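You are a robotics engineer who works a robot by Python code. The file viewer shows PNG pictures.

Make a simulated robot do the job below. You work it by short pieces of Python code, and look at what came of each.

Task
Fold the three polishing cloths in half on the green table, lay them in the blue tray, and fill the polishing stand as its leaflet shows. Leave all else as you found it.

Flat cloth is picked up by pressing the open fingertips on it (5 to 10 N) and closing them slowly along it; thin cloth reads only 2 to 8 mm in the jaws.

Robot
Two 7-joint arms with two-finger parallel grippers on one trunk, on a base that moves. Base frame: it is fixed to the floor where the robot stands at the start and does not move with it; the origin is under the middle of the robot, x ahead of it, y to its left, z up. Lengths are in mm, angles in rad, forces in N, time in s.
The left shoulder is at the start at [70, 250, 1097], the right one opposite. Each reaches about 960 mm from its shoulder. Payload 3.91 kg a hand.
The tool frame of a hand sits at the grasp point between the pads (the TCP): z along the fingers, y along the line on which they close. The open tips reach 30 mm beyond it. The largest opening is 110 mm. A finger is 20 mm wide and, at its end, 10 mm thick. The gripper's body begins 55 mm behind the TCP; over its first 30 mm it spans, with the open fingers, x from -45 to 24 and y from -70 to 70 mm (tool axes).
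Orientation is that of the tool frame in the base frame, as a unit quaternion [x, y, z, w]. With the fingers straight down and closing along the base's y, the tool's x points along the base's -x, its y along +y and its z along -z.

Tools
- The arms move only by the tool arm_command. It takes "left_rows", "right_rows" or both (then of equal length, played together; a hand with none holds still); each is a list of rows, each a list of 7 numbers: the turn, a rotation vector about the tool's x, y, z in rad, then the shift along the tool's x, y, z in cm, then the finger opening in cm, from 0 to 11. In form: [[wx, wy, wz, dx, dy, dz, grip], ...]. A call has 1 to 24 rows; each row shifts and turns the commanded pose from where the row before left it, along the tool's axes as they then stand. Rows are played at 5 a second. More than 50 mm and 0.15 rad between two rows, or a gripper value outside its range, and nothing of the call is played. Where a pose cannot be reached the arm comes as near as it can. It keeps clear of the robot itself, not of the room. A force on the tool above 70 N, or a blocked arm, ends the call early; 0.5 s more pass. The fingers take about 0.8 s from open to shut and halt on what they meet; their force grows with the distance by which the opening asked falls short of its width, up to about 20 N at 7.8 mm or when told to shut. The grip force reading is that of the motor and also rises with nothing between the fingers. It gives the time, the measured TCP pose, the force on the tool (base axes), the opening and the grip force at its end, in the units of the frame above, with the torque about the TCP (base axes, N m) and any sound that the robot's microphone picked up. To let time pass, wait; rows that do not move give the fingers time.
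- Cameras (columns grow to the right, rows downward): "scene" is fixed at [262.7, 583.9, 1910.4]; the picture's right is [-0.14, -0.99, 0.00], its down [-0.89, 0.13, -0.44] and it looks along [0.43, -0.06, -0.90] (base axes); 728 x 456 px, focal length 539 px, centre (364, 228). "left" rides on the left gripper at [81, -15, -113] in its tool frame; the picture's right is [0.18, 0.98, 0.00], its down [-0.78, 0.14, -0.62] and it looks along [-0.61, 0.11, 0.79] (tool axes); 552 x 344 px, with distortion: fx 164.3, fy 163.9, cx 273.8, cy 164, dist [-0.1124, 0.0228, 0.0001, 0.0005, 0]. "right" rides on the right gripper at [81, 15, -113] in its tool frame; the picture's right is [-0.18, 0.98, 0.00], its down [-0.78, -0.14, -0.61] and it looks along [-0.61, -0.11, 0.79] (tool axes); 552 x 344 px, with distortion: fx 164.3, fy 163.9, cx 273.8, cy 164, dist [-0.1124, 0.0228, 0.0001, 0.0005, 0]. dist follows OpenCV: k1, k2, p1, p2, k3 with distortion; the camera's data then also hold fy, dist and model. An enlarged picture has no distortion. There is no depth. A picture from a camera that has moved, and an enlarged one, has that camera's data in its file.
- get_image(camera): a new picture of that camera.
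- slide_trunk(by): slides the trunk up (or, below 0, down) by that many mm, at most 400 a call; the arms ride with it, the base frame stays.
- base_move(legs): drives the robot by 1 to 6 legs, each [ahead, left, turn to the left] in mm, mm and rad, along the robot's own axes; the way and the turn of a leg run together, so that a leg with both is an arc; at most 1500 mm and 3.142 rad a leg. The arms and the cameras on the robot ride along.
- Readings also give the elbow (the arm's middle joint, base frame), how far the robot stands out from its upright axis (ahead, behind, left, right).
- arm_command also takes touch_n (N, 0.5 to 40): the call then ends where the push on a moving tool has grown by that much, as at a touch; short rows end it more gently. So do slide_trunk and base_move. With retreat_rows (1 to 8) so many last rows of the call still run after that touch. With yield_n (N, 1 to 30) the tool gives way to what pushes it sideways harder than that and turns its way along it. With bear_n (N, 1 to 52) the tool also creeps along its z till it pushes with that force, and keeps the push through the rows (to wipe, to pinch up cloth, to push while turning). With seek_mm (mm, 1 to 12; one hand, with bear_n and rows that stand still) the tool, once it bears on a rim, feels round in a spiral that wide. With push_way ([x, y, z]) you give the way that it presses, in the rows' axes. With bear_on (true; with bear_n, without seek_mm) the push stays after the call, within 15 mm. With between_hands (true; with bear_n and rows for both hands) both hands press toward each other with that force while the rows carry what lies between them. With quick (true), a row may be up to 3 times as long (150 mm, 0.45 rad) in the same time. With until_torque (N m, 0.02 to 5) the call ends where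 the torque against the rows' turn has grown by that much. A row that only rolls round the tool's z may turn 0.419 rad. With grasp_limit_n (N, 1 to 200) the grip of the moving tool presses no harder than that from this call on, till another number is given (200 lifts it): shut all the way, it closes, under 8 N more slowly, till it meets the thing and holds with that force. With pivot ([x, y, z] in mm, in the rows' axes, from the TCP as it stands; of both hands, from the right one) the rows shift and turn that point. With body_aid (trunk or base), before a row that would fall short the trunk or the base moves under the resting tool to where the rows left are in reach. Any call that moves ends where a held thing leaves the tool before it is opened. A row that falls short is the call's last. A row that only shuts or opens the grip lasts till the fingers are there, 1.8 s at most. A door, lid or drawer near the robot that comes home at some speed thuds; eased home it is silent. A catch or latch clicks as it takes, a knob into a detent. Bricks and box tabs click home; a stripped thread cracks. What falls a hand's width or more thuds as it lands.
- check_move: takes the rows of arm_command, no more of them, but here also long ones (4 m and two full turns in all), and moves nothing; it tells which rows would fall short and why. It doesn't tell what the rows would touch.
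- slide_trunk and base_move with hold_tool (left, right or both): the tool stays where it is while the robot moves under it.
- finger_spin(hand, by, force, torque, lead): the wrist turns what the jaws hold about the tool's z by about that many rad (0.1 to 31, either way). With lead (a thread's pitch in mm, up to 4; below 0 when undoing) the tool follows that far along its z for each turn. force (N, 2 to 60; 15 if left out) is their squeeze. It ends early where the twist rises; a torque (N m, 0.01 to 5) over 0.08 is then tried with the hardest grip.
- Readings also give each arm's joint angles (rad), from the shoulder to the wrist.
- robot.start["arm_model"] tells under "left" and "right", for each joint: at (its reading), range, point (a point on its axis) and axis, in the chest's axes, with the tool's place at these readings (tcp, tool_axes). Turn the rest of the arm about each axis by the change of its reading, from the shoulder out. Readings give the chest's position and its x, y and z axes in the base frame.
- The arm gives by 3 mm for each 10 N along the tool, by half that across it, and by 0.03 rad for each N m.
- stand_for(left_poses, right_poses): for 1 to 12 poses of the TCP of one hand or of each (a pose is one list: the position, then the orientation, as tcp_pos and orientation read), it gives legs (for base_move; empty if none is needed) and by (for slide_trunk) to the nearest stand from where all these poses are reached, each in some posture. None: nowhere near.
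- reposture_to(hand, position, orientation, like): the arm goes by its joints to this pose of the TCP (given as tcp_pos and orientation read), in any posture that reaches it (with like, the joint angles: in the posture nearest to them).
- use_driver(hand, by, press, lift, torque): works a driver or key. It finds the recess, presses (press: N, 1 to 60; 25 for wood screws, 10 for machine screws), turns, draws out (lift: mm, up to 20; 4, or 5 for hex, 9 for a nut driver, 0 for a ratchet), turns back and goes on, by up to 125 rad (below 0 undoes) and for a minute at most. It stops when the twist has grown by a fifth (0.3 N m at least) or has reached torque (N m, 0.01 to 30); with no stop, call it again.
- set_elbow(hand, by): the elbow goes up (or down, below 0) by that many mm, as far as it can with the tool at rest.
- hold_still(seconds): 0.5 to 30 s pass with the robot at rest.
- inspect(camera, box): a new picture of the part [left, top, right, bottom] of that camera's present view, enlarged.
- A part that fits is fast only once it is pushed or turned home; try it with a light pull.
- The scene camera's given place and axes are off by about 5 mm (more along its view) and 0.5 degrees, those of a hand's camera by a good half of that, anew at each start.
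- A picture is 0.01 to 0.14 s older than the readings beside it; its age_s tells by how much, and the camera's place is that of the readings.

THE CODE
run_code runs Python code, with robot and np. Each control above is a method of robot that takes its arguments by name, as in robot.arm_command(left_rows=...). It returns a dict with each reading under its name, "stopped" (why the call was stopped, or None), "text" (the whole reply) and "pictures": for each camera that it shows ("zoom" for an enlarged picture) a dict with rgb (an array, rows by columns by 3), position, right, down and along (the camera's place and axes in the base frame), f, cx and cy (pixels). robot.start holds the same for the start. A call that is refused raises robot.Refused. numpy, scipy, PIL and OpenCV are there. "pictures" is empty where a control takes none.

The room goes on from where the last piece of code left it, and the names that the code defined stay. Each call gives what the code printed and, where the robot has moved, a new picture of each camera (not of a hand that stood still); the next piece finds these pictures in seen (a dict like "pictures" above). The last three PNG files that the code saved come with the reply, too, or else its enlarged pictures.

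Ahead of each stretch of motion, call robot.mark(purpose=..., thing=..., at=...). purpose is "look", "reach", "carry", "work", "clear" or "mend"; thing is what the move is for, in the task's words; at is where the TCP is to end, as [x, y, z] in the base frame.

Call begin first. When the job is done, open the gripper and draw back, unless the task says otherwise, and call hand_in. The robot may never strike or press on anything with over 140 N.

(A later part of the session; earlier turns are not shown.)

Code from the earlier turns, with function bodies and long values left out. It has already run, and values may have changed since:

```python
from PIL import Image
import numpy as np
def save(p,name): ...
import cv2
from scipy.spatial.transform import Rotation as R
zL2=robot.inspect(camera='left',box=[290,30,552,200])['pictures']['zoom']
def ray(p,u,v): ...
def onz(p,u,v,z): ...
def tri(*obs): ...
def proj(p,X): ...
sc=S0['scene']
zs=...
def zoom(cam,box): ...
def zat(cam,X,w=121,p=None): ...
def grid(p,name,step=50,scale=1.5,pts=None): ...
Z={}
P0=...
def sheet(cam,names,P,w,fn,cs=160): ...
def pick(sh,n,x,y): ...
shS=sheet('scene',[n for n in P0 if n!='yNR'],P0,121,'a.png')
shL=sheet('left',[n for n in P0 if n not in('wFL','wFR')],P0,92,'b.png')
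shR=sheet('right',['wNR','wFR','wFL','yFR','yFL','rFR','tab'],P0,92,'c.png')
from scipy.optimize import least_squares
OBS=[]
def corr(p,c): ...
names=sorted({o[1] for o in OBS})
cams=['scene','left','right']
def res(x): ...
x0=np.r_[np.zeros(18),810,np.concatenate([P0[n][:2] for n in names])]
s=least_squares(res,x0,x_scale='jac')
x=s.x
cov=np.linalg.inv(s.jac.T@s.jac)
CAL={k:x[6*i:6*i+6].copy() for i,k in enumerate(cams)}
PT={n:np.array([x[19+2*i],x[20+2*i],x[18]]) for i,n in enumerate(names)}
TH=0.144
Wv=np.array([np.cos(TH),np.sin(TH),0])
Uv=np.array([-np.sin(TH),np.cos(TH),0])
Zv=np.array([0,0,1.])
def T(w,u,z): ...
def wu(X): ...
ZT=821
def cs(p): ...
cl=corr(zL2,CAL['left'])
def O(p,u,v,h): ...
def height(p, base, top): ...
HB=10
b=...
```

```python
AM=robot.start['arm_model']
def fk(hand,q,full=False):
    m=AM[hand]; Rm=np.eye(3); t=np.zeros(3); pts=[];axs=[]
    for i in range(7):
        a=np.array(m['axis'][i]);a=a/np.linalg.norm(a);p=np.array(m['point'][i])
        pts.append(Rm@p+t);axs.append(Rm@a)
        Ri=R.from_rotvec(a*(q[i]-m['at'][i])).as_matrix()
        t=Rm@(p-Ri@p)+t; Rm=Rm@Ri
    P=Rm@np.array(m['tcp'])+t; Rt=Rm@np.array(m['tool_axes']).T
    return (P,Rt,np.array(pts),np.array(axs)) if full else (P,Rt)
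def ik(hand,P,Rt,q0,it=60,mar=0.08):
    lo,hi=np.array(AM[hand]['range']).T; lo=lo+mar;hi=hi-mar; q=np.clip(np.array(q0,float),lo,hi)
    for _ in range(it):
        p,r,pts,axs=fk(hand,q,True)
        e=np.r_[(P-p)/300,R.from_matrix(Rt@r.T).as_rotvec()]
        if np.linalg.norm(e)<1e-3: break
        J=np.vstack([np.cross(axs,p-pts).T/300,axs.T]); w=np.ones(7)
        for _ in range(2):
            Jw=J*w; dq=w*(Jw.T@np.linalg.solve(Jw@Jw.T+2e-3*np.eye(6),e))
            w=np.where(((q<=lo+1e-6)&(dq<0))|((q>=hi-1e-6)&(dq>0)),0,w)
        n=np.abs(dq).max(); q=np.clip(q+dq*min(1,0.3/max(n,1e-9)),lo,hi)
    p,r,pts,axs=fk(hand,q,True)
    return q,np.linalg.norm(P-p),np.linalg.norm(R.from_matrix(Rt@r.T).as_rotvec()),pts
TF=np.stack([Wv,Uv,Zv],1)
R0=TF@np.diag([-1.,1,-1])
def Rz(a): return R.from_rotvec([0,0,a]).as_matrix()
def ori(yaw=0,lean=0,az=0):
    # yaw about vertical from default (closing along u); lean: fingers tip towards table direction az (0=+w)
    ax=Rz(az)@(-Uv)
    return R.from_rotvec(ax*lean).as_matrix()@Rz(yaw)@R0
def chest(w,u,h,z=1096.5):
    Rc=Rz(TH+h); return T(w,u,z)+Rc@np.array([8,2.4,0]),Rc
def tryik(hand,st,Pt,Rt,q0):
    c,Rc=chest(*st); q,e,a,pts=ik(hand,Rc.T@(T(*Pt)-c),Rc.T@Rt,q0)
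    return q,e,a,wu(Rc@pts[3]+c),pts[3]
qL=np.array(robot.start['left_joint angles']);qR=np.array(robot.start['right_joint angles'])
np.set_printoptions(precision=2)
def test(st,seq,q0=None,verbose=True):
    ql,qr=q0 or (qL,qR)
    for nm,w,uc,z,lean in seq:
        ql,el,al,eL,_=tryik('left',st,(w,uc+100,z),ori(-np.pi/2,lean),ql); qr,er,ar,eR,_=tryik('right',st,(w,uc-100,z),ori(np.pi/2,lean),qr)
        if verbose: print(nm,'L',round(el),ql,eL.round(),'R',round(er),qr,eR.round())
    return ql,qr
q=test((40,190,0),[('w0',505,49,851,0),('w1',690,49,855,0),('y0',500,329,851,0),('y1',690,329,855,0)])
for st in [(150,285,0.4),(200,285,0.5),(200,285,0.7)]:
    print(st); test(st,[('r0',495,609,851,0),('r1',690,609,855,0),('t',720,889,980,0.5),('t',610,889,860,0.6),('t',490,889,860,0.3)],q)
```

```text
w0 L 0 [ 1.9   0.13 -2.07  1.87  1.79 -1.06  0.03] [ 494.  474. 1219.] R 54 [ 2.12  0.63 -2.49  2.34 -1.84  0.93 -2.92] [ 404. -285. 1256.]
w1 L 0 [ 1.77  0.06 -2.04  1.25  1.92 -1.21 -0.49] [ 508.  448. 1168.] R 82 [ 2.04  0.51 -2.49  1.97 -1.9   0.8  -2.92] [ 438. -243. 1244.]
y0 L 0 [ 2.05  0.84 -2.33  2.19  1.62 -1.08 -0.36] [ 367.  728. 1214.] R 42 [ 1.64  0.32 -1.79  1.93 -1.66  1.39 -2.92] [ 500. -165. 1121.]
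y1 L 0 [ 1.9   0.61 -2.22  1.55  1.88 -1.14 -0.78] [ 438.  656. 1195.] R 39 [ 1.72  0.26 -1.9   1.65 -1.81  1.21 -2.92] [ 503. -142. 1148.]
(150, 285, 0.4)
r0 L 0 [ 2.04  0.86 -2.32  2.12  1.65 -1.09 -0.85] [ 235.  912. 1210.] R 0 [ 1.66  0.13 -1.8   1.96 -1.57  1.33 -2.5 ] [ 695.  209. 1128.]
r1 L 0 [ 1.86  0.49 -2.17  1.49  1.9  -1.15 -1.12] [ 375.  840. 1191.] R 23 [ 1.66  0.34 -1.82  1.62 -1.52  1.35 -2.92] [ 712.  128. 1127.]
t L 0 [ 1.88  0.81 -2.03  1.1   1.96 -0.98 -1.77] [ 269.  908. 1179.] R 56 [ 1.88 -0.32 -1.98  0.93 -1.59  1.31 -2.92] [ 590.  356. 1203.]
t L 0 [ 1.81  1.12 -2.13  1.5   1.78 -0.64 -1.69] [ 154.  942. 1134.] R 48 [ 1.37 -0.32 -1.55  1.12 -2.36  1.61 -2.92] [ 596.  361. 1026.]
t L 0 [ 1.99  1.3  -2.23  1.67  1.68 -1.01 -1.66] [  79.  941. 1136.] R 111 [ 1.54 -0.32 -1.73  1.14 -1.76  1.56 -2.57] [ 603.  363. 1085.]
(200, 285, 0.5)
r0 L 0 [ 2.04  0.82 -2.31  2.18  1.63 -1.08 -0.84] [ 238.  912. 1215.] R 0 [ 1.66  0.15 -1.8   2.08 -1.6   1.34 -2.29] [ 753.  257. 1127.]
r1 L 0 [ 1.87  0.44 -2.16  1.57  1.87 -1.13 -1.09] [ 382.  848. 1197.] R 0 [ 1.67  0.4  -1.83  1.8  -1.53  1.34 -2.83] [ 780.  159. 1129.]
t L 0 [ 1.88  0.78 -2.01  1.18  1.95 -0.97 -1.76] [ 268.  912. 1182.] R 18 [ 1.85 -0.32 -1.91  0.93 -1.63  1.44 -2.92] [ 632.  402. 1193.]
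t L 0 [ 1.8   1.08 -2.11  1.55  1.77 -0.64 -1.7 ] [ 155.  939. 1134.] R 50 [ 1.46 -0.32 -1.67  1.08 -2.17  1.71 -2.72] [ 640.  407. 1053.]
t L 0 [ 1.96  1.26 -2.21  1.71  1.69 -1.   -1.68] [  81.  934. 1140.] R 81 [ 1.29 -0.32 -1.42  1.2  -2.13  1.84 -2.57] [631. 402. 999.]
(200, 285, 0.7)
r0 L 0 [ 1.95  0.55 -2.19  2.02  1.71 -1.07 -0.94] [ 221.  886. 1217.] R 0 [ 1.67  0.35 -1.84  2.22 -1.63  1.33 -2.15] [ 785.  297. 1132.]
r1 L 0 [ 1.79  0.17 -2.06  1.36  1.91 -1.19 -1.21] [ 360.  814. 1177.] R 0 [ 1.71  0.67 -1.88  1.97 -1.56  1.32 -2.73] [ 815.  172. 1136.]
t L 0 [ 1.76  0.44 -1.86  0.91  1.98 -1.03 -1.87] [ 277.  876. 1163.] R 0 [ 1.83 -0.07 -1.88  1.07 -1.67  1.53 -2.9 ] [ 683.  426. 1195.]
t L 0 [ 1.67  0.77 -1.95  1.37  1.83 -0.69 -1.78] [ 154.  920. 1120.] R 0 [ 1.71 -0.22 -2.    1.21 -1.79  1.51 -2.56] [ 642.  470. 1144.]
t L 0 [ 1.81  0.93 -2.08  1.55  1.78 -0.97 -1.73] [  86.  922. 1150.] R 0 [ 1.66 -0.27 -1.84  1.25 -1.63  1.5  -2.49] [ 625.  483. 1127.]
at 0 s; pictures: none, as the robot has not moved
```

```python
ST=dict(robot.start)
def upd(r,show=True):
    global ST
    ST.update({k:v for k,v in r.items() if k!='pictures'})
    if show: rep(r)
    return r
def pose(h): return np.array(ST[h+'_tcp_pos'],float),R.from_quat(ST[h+'_orientation']).as_matrix()
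def rep(r):
    print('t',r['t'],'stopped',r['stopped'])
    for h in('left','right'):
        p,Rm=pose(h); print(' ',h,wu(p).round(1),'F',(TF.T@np.array(ST[h+'_force'])).round(1),'g',ST[h+'_grip_width'],ST[h+'_gripper_force'],'q',np.round(ST[h+'_joint angles'],2))
    keys=('t:','left_','right_','trunk travel','robot x','stands out','chest ')
    ex=[l for l in r['text'].split('\n') if not l.startswith(keys)]
    if ex: print('  |',' | '.join(ex))
def base_pose():
    x,y,h=ST['robot x, y, heading']; a=wu(np.array([x,y,0.])); return np.array([a[0],a[1],h-TH])
def leg(frm,to):
    d=np.array(to[:2])-np.array(frm[:2]); h=frm[2]; t=to[2]-h
    d=np.array([[np.cos(h),np.sin(h)],[-np.sin(h),np.cos(h)]])@d
    V=np.eye(2) if abs(t)<1e-6 else np.array([[np.sin(t),np.cos(t)-1],[1-np.cos(t),np.sin(t)]])/t
    a=np.linalg.solve(V,d); return [float(a[0]),float(a[1]),float(t)]
def drive(*tos,**kw):
    f=base_pose(); legs=[]
    for to in tos: legs.append(leg(f,to)); f=to
    r=upd(robot.base_move(legs=legs,**kw)); print('base',base_pose(),ST['stands out']); return r
def L(x): return [round(float(a),1) for a in x]
robot.mark(purpose='reach',thing='white polishing cloth',at=L(T(515,149,900)))
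drive((60,195,0))
```

```text
t 2.3 stopped None
  left [ 486.9  602.3 1095.2] F [ 0.1 -0.1 -0.1] g 110.1 0.0 q [ 2.65  1.3  -2.23  2.07  1.98 -1.79  0.71]
  right [ 642.8  142.2 1106.6] F [ 0.1 -0.1  0.2] g 110.1 0.1 q [ 1.99  0.39 -1.63  1.55 -1.18  1.68 -1.97]
base [ 61.64 194.47   0.  ] [630.0, 290.0, 710.0, 450.0]
at 2 s; pictures: scene, right, left
```

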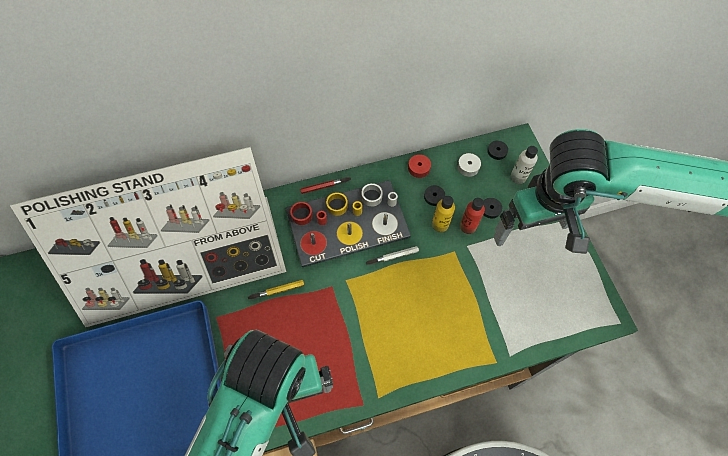

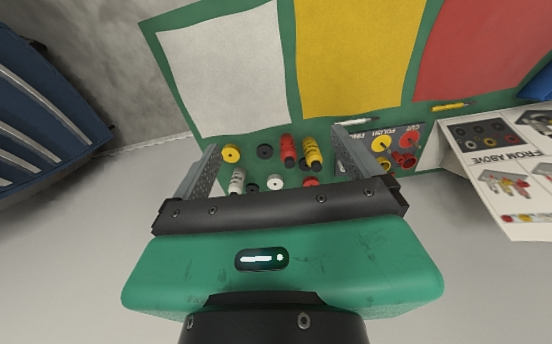

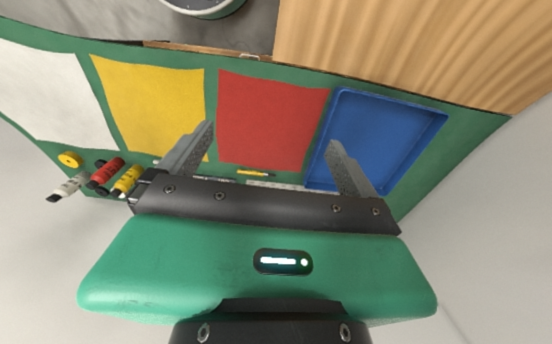

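```python
def cmask(rgb,c):
    a=cv2.GaussianBlur(rgb,(0,0),0.7).astype(float); r,g,b=a[...,0],a[...,1],a[...,2]
    if c=='w': return (r>0.78*g)&(b>0.72*g)&(g>130)
    if c=='y': return (r>0.88*g)&(b<0.6*g)&(g>100)
    if c=='r': return (r>1.12*g)&(r>1.3*b)&(r>70)&(g<0.9*r)
def autocorner(cam,n,rad=22):
    full=corr(robot.get_image(camera=cam)['pictures'][cam],CAL[cam]); X=PT[n]
    if (X-full['position'])@full['along']<50: return None
    u,v=proj(full,X)[0]; H,W=full['rgb'].shape[:2]
    if not(15<u<W-15 and 10<v<H-10): return None
    z=zat(cam,X,121 if cam=='scene' else 92,full); zc=corr(z,CAL[cam])
    dw=Wv*(1 if n[1]=='F' else -1); du=Uv*(1 if n[2]=='L' else -1)
    p0=proj(zc,X)[0]; a=proj(zc,X+5*dw)[0]-p0; b=proj(zc,X+5*du)[0]-p0
    d=a/np.linalg.norm(a)+b/np.linalg.norm(b)
    ys,xs=np.nonzero(cmask(z['rgb'],n[0])); k=(xs-p0[0])**2+(ys-p0[1])**2<rad**2
    if k.sum()<30: return None
    xs,ys=xs[k],ys[k]; i=np.argmax(xs*d[0]+ys*d[1]); q=np.array([xs[i],ys[i]])+0.7*d/np.linalg.norm(d)
    if np.linalg.norm(q-p0)>rad-3: return None
    return z,q[0],q[1],q-p0
def addobs(cam,ns,view):
    tiles=[]
    for n in ns:
        o=autocorner(cam,n)
        if o is None: continue
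        z,u,v,d=o; OBS2.append((cam,view,n,z,u,v)); print(cam,n,d.round(1),end='; ')
        im=cv2.copyMakeBorder(np.ascontiguousarray(z['rgb']),40,40,40,40,0); c=cv2.resize(im[int(v):int(v)+80,int(u):int(u)+80],(160,160)); cv2.circle(c,(int((u%1+40.5)*2),int((v%1+40.5)*2)),2,(255,0,255),-1); cv2.putText(c,cam[0]+n,(3,14),0,0.5,(255,0,255),1); tiles.append(c)
    return tiles
def tilesave(tiles,fn,nc=6):
    tiles=list(tiles)
    while len(tiles)%nc: tiles.append(np.zeros_like(tiles[0]))
    Image.fromarray(np.vstack([np.hstack(tiles[i:i+nc]) for i in range(0,len(tiles),nc)])).save(fn)
OBS2=[(c,c+'0',n,p,u,v) for c,n,p,u,v in OBS]
t=addobs('left',list(PT),'left1')+addobs('right',list(PT),'right1')+addobs('scene',['yNR'],'scene0')
tilesave(t,'a.png')
def ortho(w0,w1,u0,u1,h=1.5,s=2.0,cam='scene',name=None,gridmm=50):
    full=corr(robot.get_image(camera=cam)['pictures'][cam],CAL[cam])
    c=proj(full,[T(w,u,ZT+h) for w in(w0,w1) for u in(u0,u1)]); H,W=full['rgb'].shape[:2]
    l,t_=np.maximum(c.min(0)-2,0); r_,b=np.minimum(c.max(0)+2,[W,H])
    z=corr(zoom(cam,[l,t_,r_,b]),CAL[cam])
    ww=w1-np.arange(int((w1-w0)*s))/s; uu=u1-np.arange(int((u1-u0)*s))/s
    X=ww[:,None,None]*Wv+uu[None,:,None]*Uv+(ZT+h)*Zv; m=proj(z,X.reshape(-1,3)).reshape(len(ww),len(uu),2).astype(np.float32)
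    im=cv2.remap(np.ascontiguousarray(z['rgb']),m[...,0],m[...,1],cv2.INTER_CUBIC)
    o=im.copy()
    for w in range(int(np.ceil(w0/gridmm))*gridmm,int(w1),gridmm):
        cv2.putText(o,str(w),(2,int((w1-w)*s)+4),0,0.4,(255,0,255),1)
        for u in range(int(np.ceil(u0/gridmm))*gridmm,int(u1),gridmm): cv2.drawMarker(o,(int((u1-u)*s),int((w1-w)*s)),(0,255,255),cv2.MARKER_CROSS,5,1)
    for u in range(int(np.ceil(u0/gridmm))*gridmm,int(u1),gridmm): cv2.putText(o,str(u),(int((u1-u)*s)-12,12),0,0.4,(255,0,255),1)
    if name: Image.fromarray(o).save(name)
    return im,ww,uu
im,ww,uu=ortho(440,780,-110,480,name='b.png',s=1.7)
for c,us in (('w',[-51,49,149]),('y',[229,329,429])):
    m=cmask(im,c)
    for u in us:
        col=m[:,np.argmin(abs(uu-u))]&(ww<748)&(ww>465); print(c,u,ww[col].min().round(1),ww[col].max().round(1))
```

```text
left rFL [ 0.3 -1.1]; left rFR [ 0.7 -2.1]; left rNL [ 1.3 -1.7]; left rNR [ 1.2 -2.8]; left wFL [ 0.5 -1.9]; left wFR [-2.3 -1.1]; left wNL [-0.4 -3.8]; left yFL [-1.5 -1.1]; left yFR [-0.4 -1.1]; left yNL [ 1.4 -1.6]; left yNR [-2.3 -1.4]; right rFL [-1.  -0.1]; right rFR [-0.4 -2.5]; right wFL [-0.5 -1.5]; right wFR [-1.6 -1.4]; right wNR [-2.  -3.2]; right yFL [ 0.1 -0.7]; right yFR [-1.8 -2.2]; scene yNR [-0.5 -0. ]; w -51 487.6 737.6
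w 49 491.2 746.5
w 149 489.4 738.8
y 229 483.5 732.9
y 329 486.5 741.8
y 429 484.7 734.1
at 2 s; pictures: a.png, b.png
```

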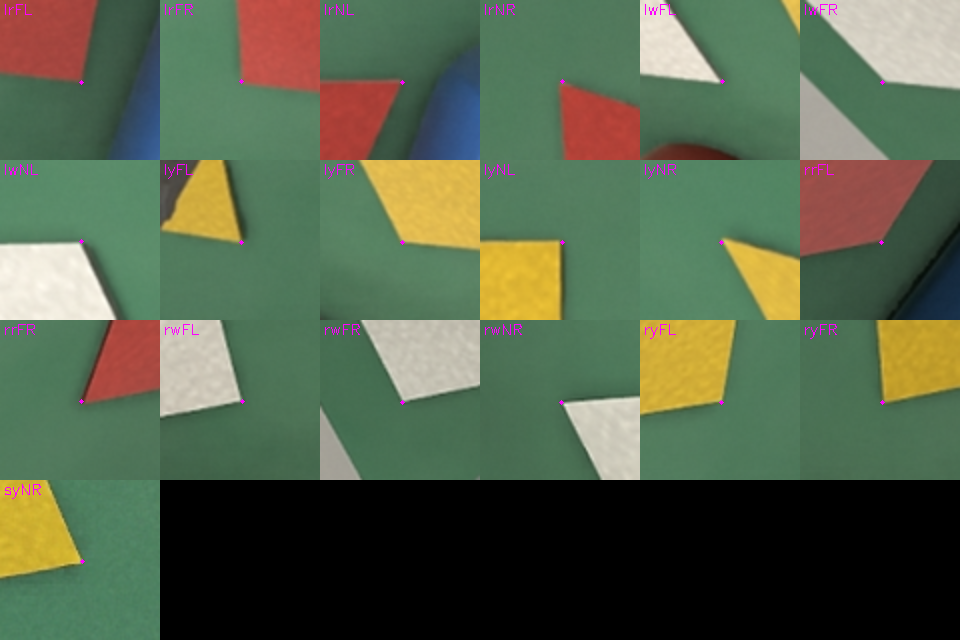

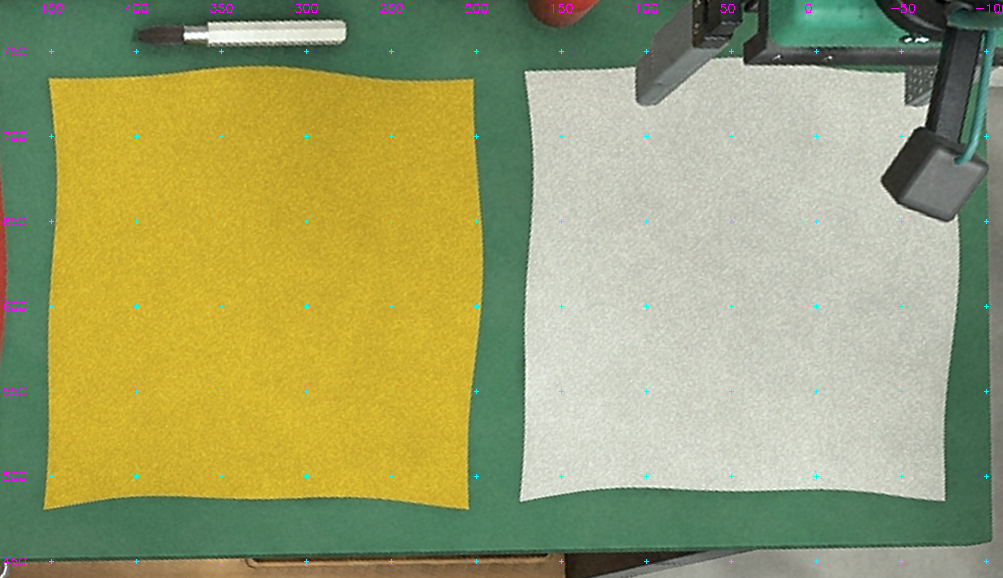

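```python
qR2=np.array([1.9,0.5,-2.1,1.9,1.7,-1.05,-0.3])
q=test((61,194,0),[('w00',521,49,930,0),('w0',521,49,851,0),('wm',600,49,960,0),('w1',690,49,855,0),('y0',517,329,851,0),('y1',690,329,855,0)],(qL,qR2))
for st in [(200,285,0.7)]:
    print(st); test(st,[('r0',512,609,851,0),('r1',690,609,855,0),('t',720,889,980,0.5),('t',610,889,860,0.6),('t',490,889,860,0.3)],q)
from scipy.spatial.transform import Slerp
from scipy.interpolate import PchipInterpolator
def seg_rows(poses):
    rows=[]
    for (p0,r0,_),(p1,r1,g) in zip(poses[:-1],poses[1:]):
        rows.append([float(a) for a in np.r_[R.from_matrix(r0.T@r1).as_rotvec(),r0.T@(p1-p0)/10,min(max(g,0),110)/10]])
    return rows
GR={'left':110.,'right':110.}
def curve(h,wps,start=None):
    # wps: list of (table pos, rot or None, grip or None); returns dense smooth path
    p,r=start or pose(h); P=[p];Rs=[r];G=[GR[h]]
    for w in wps:
        P.append(T(*w[0])); Rs.append(Rs[-1] if len(w)<2 or w[1] is None else w[1]); G.append(G[-1] if len(w)<3 or w[2] is None else w[2])
    return np.array(P),Rs,np.array(G,float)
def plan(W,v=40,om=0.13,smooth=True,ease=True,starts=None):
    # W: {hand: wps}, same number of waypoints; v mm per row (scalar or per segment)
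    C={h:curve(h,w,(starts or {}).get(h)) for h,w in W.items()}; n=len(next(iter(W.values()))); v=np.broadcast_to(v,n)
    dur=np.array([max(max(np.linalg.norm(P[i+1]-P[i])/v[i],np.linalg.norm(R.from_matrix(Rs[i].T@Rs[i+1]).as_rotvec())/om,0.05) for P,Rs,G in C.values()) for i in range(n)])
    k=np.r_[0,np.cumsum(dur)]; N=max(1,int(np.ceil(k[-1]-1e-6)))
    while True:
        e=1 if (ease and N>2) else 0
        st=np.ones(N+e); 
        if e: st[0]=st[-1]=0.5
        ts=np.r_[0,np.cumsum(st)]; ts=np.minimum(ts*k[-1]/ts[-1],k[-1]); out={}; ok=True
        for h,(P,Rs,G) in C.items():
            Pw=wu(P)
            Pi=PchipInterpolator(k,Pw)(ts) if smooth and n>1 else np.stack([np.interp(ts,k,Pw[:,j]) for j in range(3)],1)
            Ri=Slerp(k,R.from_matrix(Rs))(ts).as_matrix(); Gi=np.interp(ts,k,G)
            rows=seg_rows([(T(*a),b,c) for a,b,c in zip(Pi,Ri,Gi)]); out[h+'_rows']=rows
            A=np.array(rows); ok&=np.linalg.norm(A[:,3:6],axis=1).max()<4.95 and np.linalg.norm(A[:,:3],axis=1).max()<0.148
        if ok: return out
        N+=1
def check(rows):
    r=robot.check_move(**{k:v[:24] for k,v in rows.items()}); print('check:',r['text'][:900]); return r
def play(rows,show=True,**kw):
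    n=len(next(iter(rows.values())))
    for i in range(0,n,24):
        r=robot.arm_command(**{k:v[i:i+24] for k,v in rows.items()},**kw)
        for k,v in rows.items(): GR[k[:-5]]=v[i:i+24][-1][6]*10
        upd(r,show and (i+24>=n or r['stopped']))
        if r['stopped']: break
    return r
def go(W,v=40,om=0.13,smooth=True,ease=True,show=True,**kw): return play(plan(W,v,om,smooth,ease),show,**kw)
OL,OR=ori(-np.pi/2),ori(np.pi/2)
rows=plan({'left':[((521,149,930),OL,40)]}); print(len(rows['left_rows'])); check(rows)
```

```text
w00 L 0 [ 2.02  0.16 -1.97  1.88  1.93 -1.15 -0.02] [ 497.  489. 1265.] R 0 [ 2.15  0.92 -2.19  2.2   1.77 -1.27 -0.43] [ 354. -365. 1226.]
w0 L 0 [ 1.92  0.11 -2.08  1.87  1.8  -1.04  0.04] [ 514.  471. 1225.] R 0 [ 2.    0.89 -2.27  2.19  1.6  -1.14 -0.37] [ 380. -356. 1196.]
wm L 0 [ 2.01  0.15 -1.97  1.65  2.01 -1.24 -0.24] [ 498.  487. 1262.] R 0 [ 2.14  0.82 -2.16  1.94  1.88 -1.3  -0.6 ] [ 381. -336. 1242.]
w1 L 0 [ 1.8   0.07 -2.06  1.33  1.93 -1.18 -0.44] [ 527.  454. 1179.] R 0 [ 1.89  0.67 -2.19  1.63  1.82 -1.16 -0.74] [ 446. -290. 1189.]
y0 L 0 [ 2.07  0.82 -2.35  2.2   1.63 -1.05 -0.34] [ 391.  726. 1223.] R 0 [ 1.9   0.15 -2.07  1.91  1.77 -1.06  0.05] [ 515.  -96. 1218.]
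y1 L 0 [ 1.93  0.62 -2.25  1.63  1.87 -1.11 -0.73] [ 453.  664. 1205.] R 0 [ 1.79  0.1  -2.04  1.36  1.9  -1.2  -0.43] [ 528.  -78. 1174.]
(200, 285, 0.7)
r0 L 0 [ 1.95  0.51 -2.2   1.97  1.74 -1.05 -0.96] [ 236.  879. 1221.] R 0 [ 2.04  0.22 -2.19  2.21  1.69 -0.91  0.93] [ 736.  317. 1265.]
r1 L 0 [ 1.8   0.17 -2.08  1.36  1.92 -1.18 -1.21] [ 361.  813. 1180.] R 0 [ 2.03  0.51 -2.3   1.97  1.8  -0.99  0.37] [ 783.  211. 1244.]
t L 0 [ 1.77  0.43 -1.88  0.91  2.   -1.03 -1.88] [ 277.  875. 1165.] R 0 [ 2.01 -0.16 -2.22  1.07  1.82 -1.32  0.23] [ 642.  434. 1253.]
t L 0 [ 1.68  0.77 -1.97  1.37  1.85 -0.68 -1.78] [ 154.  920. 1123.] R 0 [ 1.88 -0.32 -2.25  1.21  1.63 -1.31  0.6 ] [ 602.  482. 1199.]
t L 0 [ 1.83  0.92 -2.1   1.55  1.79 -0.96 -1.73] [  87.  921. 1154.] R 0 [ 1.8  -0.32 -2.    1.24  1.7  -1.36  0.65] [ 605.  488. 1173.]
14
check: every row is in reach
at 2 s; pictures: scene
```

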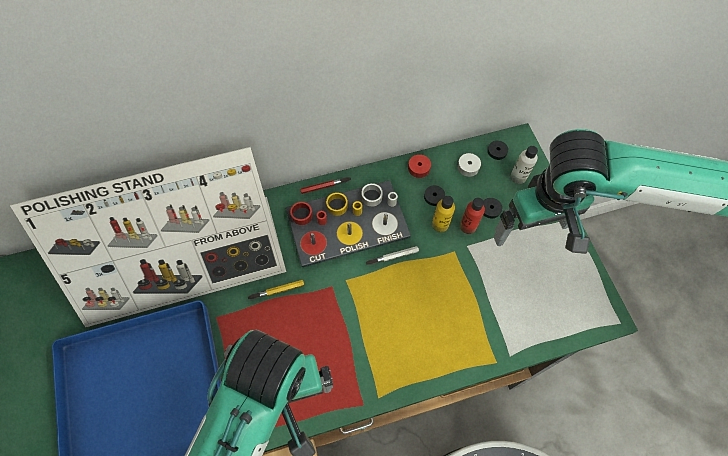

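```python
robot.mark(purpose='reach',thing='white polishing cloth',at=L(T(521,-51,862)))
upd(robot.reposture_to(hand='right',position=L(T(521,-51,965)),orientation=[float(a) for a in R.from_matrix(OR).as_quat()],like=[2.15,0.92,-2.19,2.2,1.77,-1.27,-0.43]))
rows=plan({'left':[((521,175,950),ori(-1.45),45),((522,149,866),OL,40)],'right':[((521,-51,915),OR,45),((521,-51,866),OR,40)]},v=[45,30]); c=check(rows)
if 'every row' in c['text']: play(rows)
```

```text
t 6.8 stopped None
  left [ 487.1  602.3 1095. ] F [ 0.   0.1 -0.1] g 110.1 0.0 q [ 2.65  1.3  -2.24  2.07  1.98 -1.79  0.71]
  right [521.5 -50.8 964.2] F [0.1 0.2 0.2] g 110.1 0.0 q [ 2.15  0.95 -2.08  2.19  1.82 -1.37 -0.44]
check: every row is in reach
t 11.9 stopped None
  left [520.7 148.6 866.4] F [-0.  -0.1 -0.1] g 39.0 0.1 q [ 1.89  0.15 -2.    1.89  1.77 -1.13  0.06]
  right [520.2 -50.7 866.6] F [0.1 0.1 0.2] g 39.0 0.0 q [ 1.98  0.92 -2.18  2.2   1.62 -1.21 -0.37]
  | left joints allow a turn about the tool's z of: [2.967, -3.491] | right joints allow a turn about the tool's z of: [3.316, -2.618]
at 12 s; pictures: scene, right, left
```

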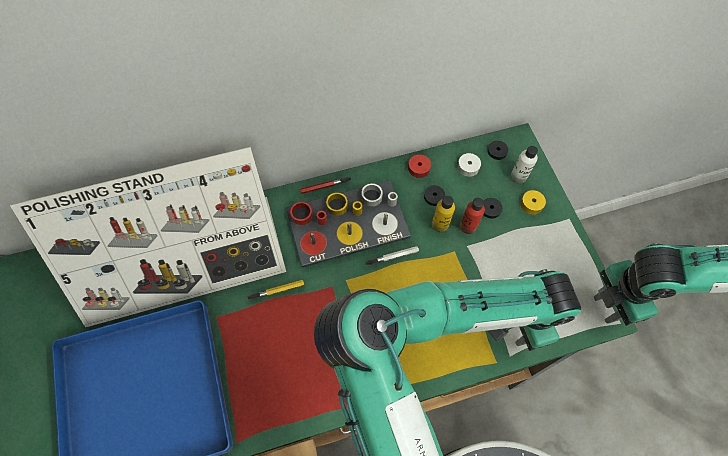

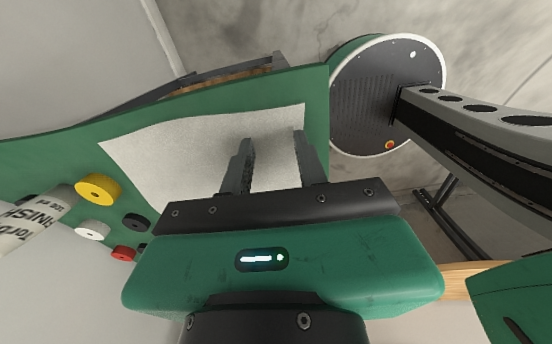

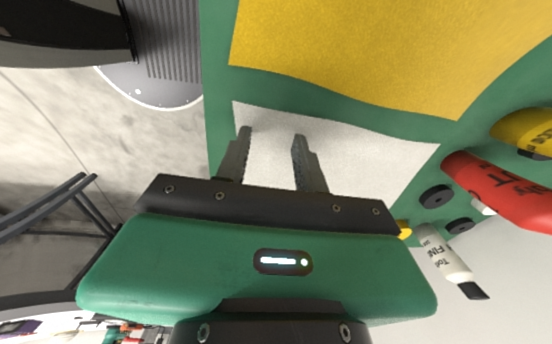

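```python
t=addobs('left',['wNL','wFL','yNR','yFR'],'left2')+addobs('right',['wNR','wFR'],'right2')
def foot(h,g,z=None):
    p,Rm=pose(h); out=[]
    for s in(-1,1):
        for y in(g/2,g/2+10):
            for x_ in(-10,10):
                X=p+Rm@np.array([x_,s*y,30.]); 
                if z is not None: X[2]=z
                out.append(X)
    return np.array(out)
for h,n in(('left','a'),('right','b')):
    z=corr(zat(h,pose(h)[0]-[0,0,35],140),CAL[h])
    grid(z,n+'.png',step=0,scale=1.5,pts=np.vstack([foot(h,39),foot(h,39,ZT+1.5),PT['wNL'],PT['wNR']]))
if t: tilesave(t,'c.png')
```

```text
at 12 s; pictures: a.png, b.png
```

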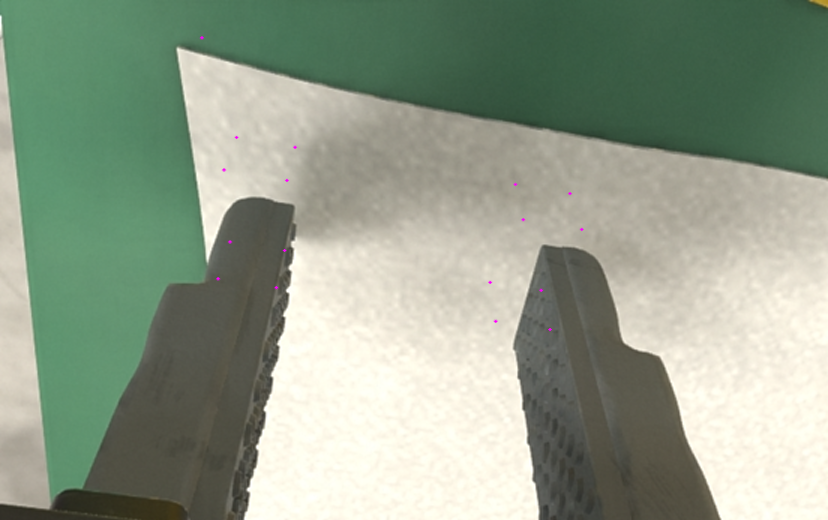

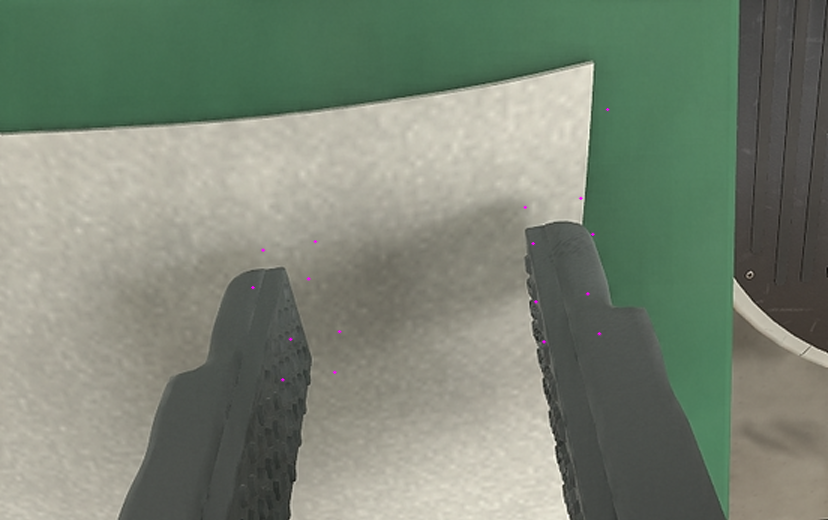

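```python
CALV={'left2':{h:pose(h) for h in('left','right')}}
ZF={h:zat(h,pose(h)[0]-[0,0,35],140) for h in('left','right')}
for h,(u,v) in(('left',(177,47)),('right',(594,62))): print(h,wu(onz(ZF[h],u/1.5,v/1.5,ZT+1.5)))
robot.mark(purpose='work',thing='white polishing cloth',at=L(T(521,149,851)))
def still(g,n): return [[0,0,0,0,0,0,g/10]]*n
rows=[[0,0,0,0,0,0.5,4.0]]+still(40,5)
r=play({'left_rows':rows,'right_rows':rows},bear_n=7)
```

```text
left [476.02 176.92 822.5 ]
right [485.78 -78.34 822.5 ]
t 13.5 stopped None
  left [521.6 148.7 849.5] F [-0.1 -0.2  4.6] g 39.0 0.0 q [ 1.86  0.14 -2.01  1.88  1.74 -1.12  0.06]
  right [520.6 -50.8 850.3] F [0.6 0.6 5.9] g 39.0 0.0 q [ 1.95  0.92 -2.19  2.19  1.58 -1.19 -0.36]
  | left joints allow a turn about the tool's z of: [2.967, -3.491] | right joints allow a turn about the tool's z of: [3.316, -2.618]
at 14 s; pictures: scene, right, left, 126_zoom.png, 128_zoom.png
```

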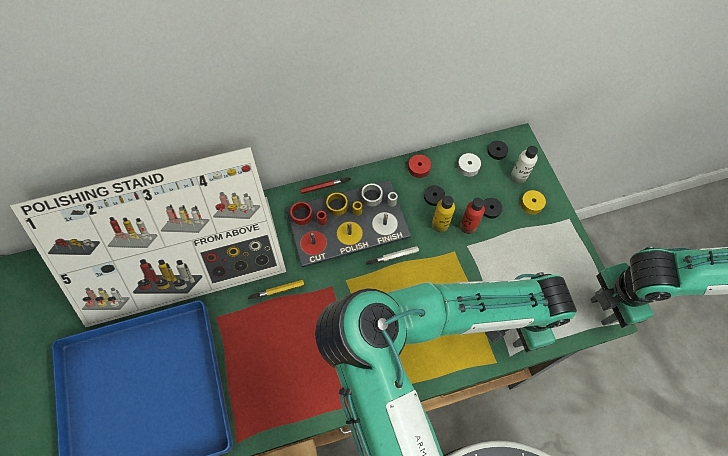

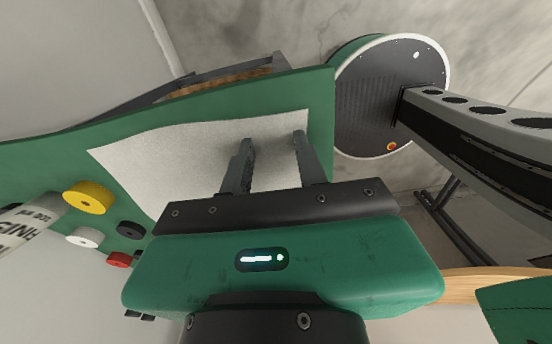

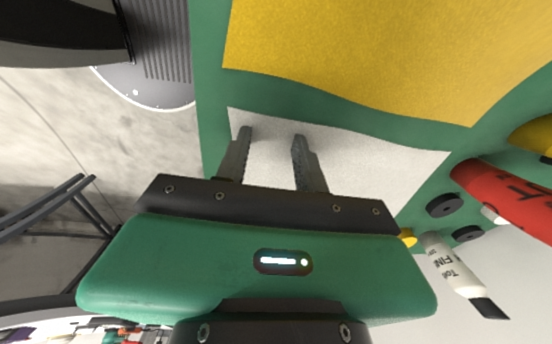

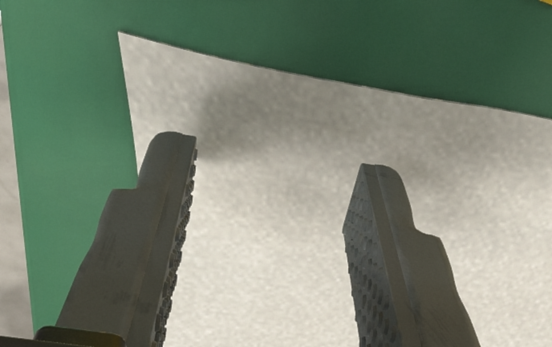

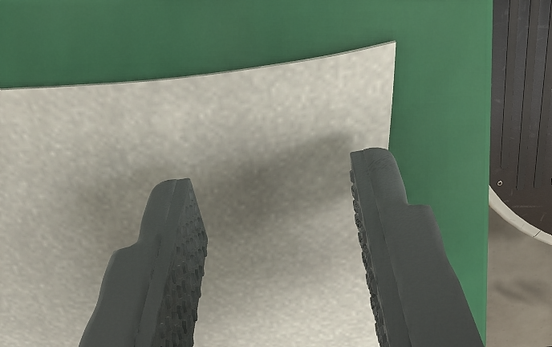

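```python
ZT=820
def closing(g0,step=5):
    gs=list(np.arange(g0-step,0,-step))+[0,0]
    return [[0,0,0,0,0,0,float(g)/10] for g in gs]
rows=still(40,1)+closing(40)
r=play({'left_rows':rows,'right_rows':rows},bear_n=7)
def look(w=160,off=35,hs=('left','right'),fn='a.png'):
    zs_=[zat(h,pose(h)[0]+pose(h)[1][:,2]*off,w) for h in hs]
    Image.fromarray(np.hstack([z['rgb'] for z in zs_])).save(fn); return zs_
_=look()
```

```text
t 21.9 stopped None
  left [520.  148.4 849.1] F [-2.9  0.4  7. ] g 0.0 13.3 q [ 1.85  0.14 -2.01  1.88  1.74 -1.12  0.06]
  right [519.9 -50.  850.3] F [-1.2  1.3  7.4] g 6.1 5.2 q [ 1.94  0.92 -2.18  2.19  1.58 -1.19 -0.37]
  | left joints allow a turn about the tool's z of: [2.967, -3.491] | right joints allow a turn about the tool's z of: [3.316, -2.618]
at 22 s; pictures: scene, right, left, a.png
```

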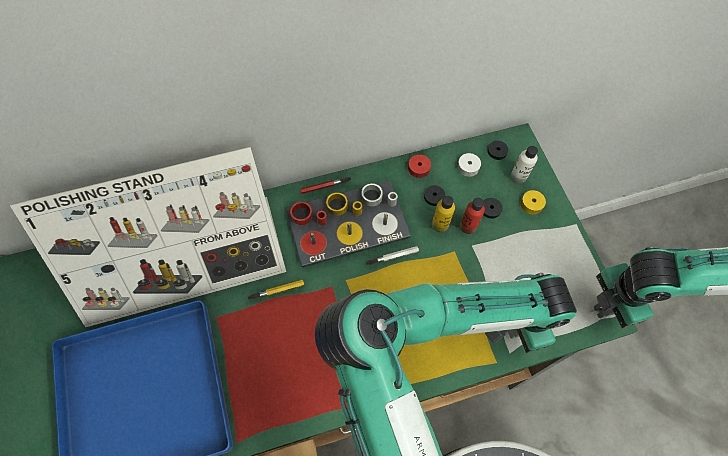

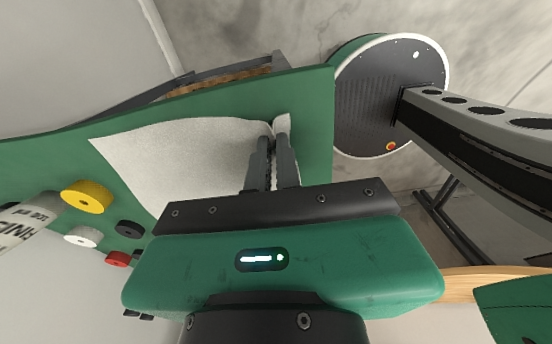

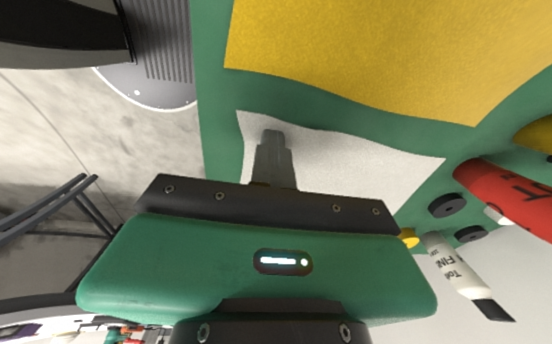

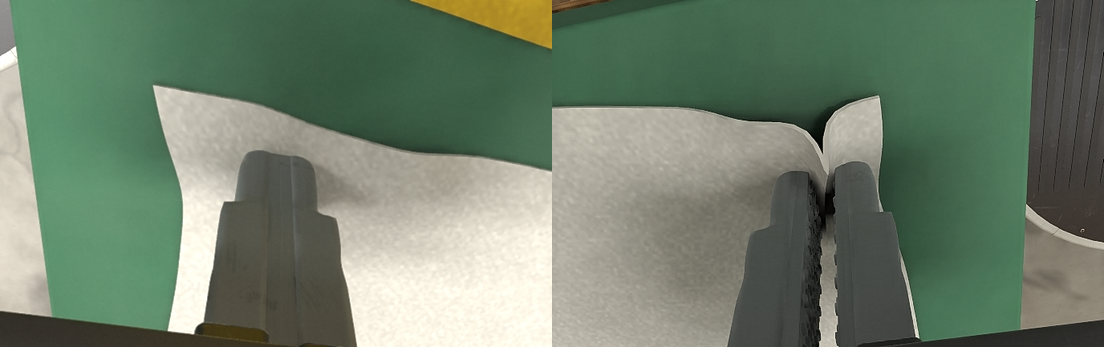

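```python
save(zat('scene',T(530,50,830),150),'a.png')
zs_=look(92,30,fn='b.png')
for h,(u,v) in(('left',(153,86)),):
    z=zat(h,pose(h)[0]+pose(h)[1][:,2]*35,160); print(wu(onz(z,u,v,ZT+1)), wu(onz(z,181,195,ZT+1)),wu(onz(z,170,325,ZT+1)))
grid(z,'c.png',step=0,scale=1)
```

```text
[482.09 173.89 821.  ] [491.49 142.05 821.  ] [491.05  86.92 821.  ]
at 22 s; pictures: a.png, b.png, c.png
```

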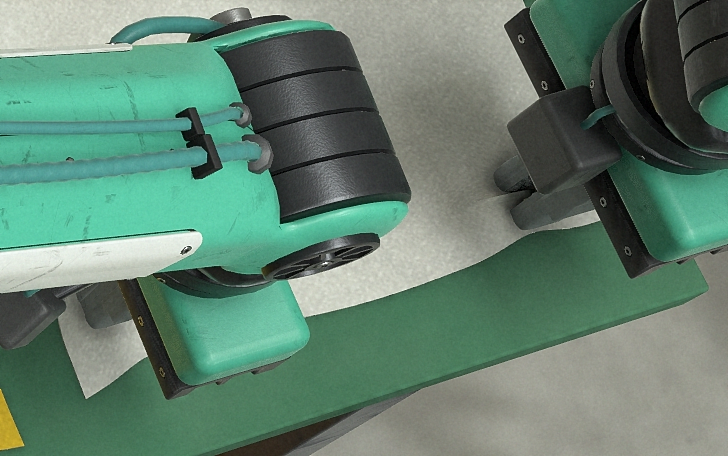

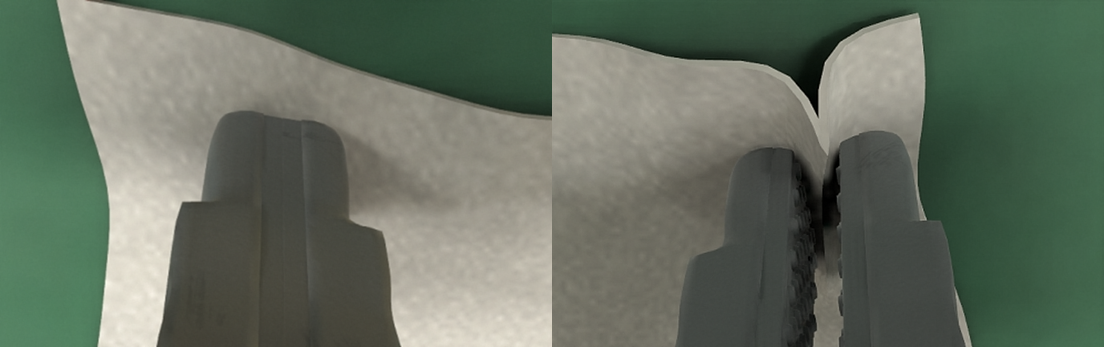

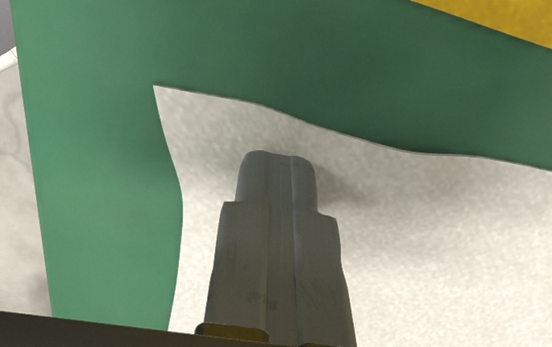

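```python
robot.mark(purpose='mend',thing='white polishing cloth',at=L(T(518,149,858)))
r=go({'left':[((520,149,858),OL,0),((519,149,859),OL,50)]},v=[9,1],ease=False)
zs_=look(160,35)
```

```text
t 22.9 stopped None
  left [520.5 149.7 856.1] F [-0.2  0.1 -0.3] g 50.2 0.1 q [ 1.87  0.15 -2.    1.89  1.74 -1.13  0.07]
  right [520.  -50.  850.5] F [-0.2  0.9  5.4] g 2.6 19.8 q [ 1.94  0.92 -2.18  2.2   1.57 -1.19 -0.36]
  | left joints allow a turn about the tool's z of: [2.967, -3.491]
at 23 s; pictures: scene, right, left, a.png
```

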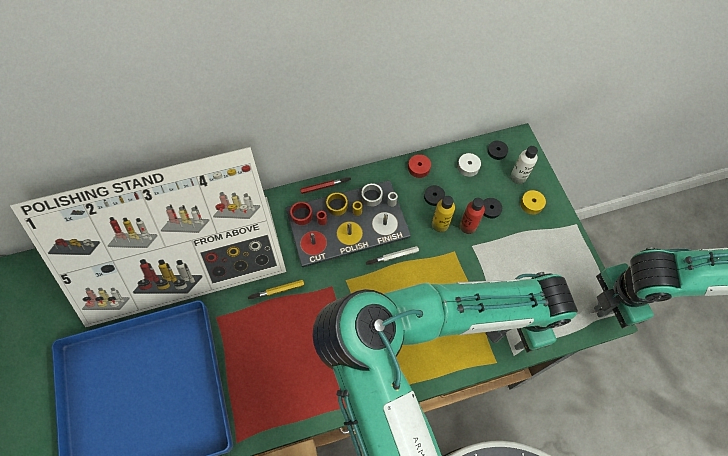

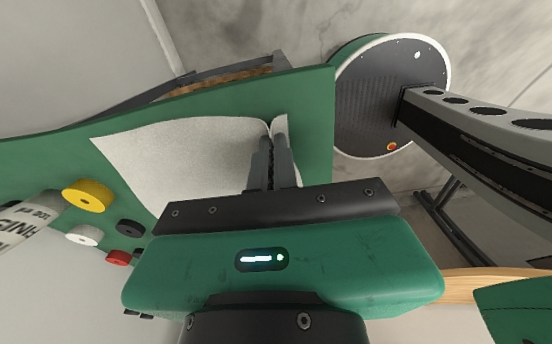

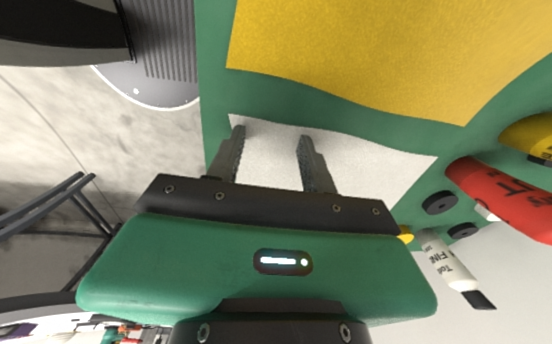

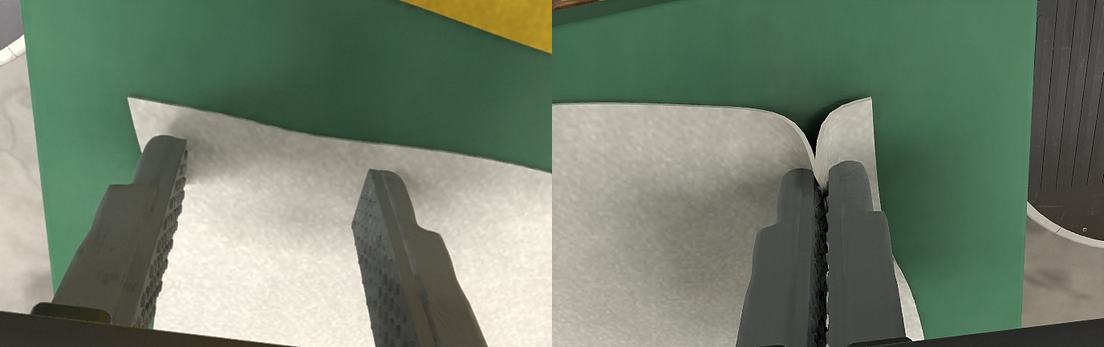

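```python
robot.mark(purpose='mend',thing='white polishing cloth',at=L(T(522,148,850)))
rows=[[0,0,0,-0.15,0.15,0.3,5.0]]+still(50,3)+closing(50,6.25)
r=play({'left_rows':rows},bear_n=8)
zs_=look(160,35)
```

```text
t 27.3 stopped None
  left [521.  147.2 849.1] F [-2.7 -1.8  7.2] g 1.9 20.1 q [ 1.85  0.15 -2.    1.88  1.73 -1.12  0.07]
  right [519.9 -50.  850.4] F [0.5 1.4 5.5] g 2.6 20.6 q [ 1.94  0.92 -2.18  2.2   1.57 -1.19 -0.36]
  | left joints allow a turn about the tool's z of: [2.967, -3.491]
at 27 s; pictures: scene, left, a.png
```

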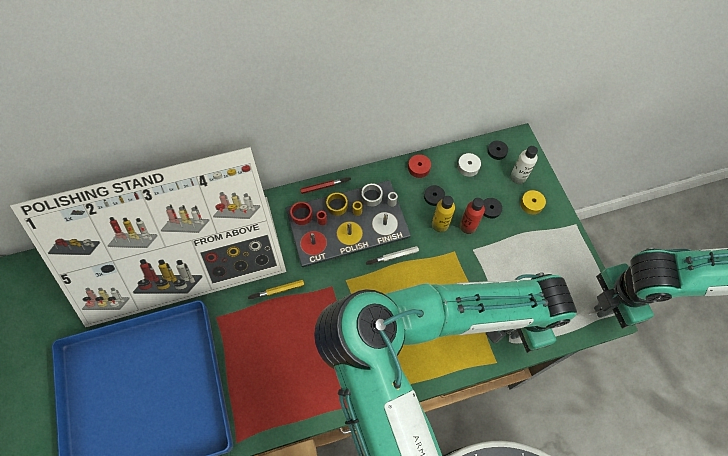

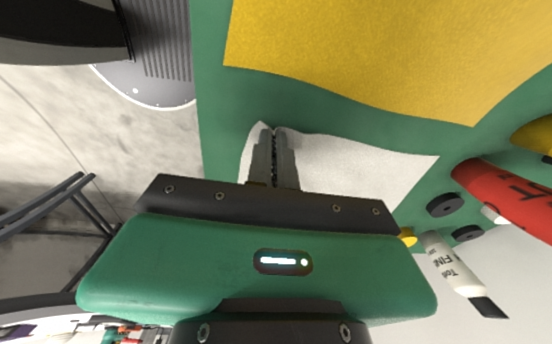

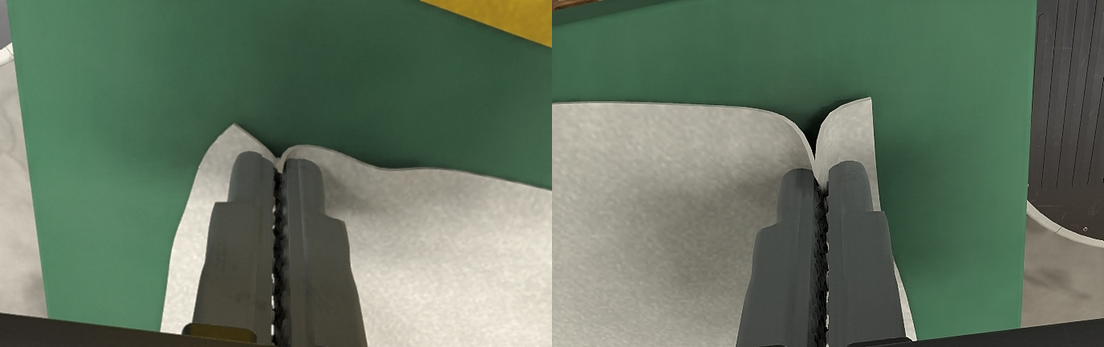

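```python
for q_ in [(78,305),(435,305),(133,213),(401,236)]:
    o,d=ray(seen['left'],*q_); p,Rm=pose('left'); o=Rm.T@(o-p); d=Rm.T@d; print('body',o+d*(24-o[0])/d[0])
robot.mark(purpose='work',thing='white polishing cloth',at=L(T(668,147,862)))
r=go({'left':[((532,147,880),OL,0),((575,147,925),OL,0)],'right':[((532,-50,880),OR,0),((575,-50,925),OR,0)]},v=16)
_=ortho(440,780,-110,230,name='a.png',s=1.7)
zs_=look(260,60,fn='b.png')
```

```text
body [  24.    -52.74 -106.84]
body [  24.     51.06 -104.71]
body [ 24.   -56.5  -80.86]
body [ 24.    54.38 -79.58]
t 29.3 stopped None
  left [575.5 147.5 922.1] F [-0.1 -1.2 -0.2] g 1.9 20.6 q [ 1.91  0.18 -1.91  1.74  1.86 -1.25 -0.12]
  right [575.  -50.8 922.2] F [-0.3  1.3  0.1] g 2.6 19.9 q [ 2.04  0.87 -2.1   2.04  1.77 -1.3  -0.5 ]
  | left joints allow a turn about the tool's z of: [2.793, -3.665] | right joints allow a turn about the tool's z of: [3.491, -2.443]
at 29 s; pictures: scene, right, left, a.png, b.png
```

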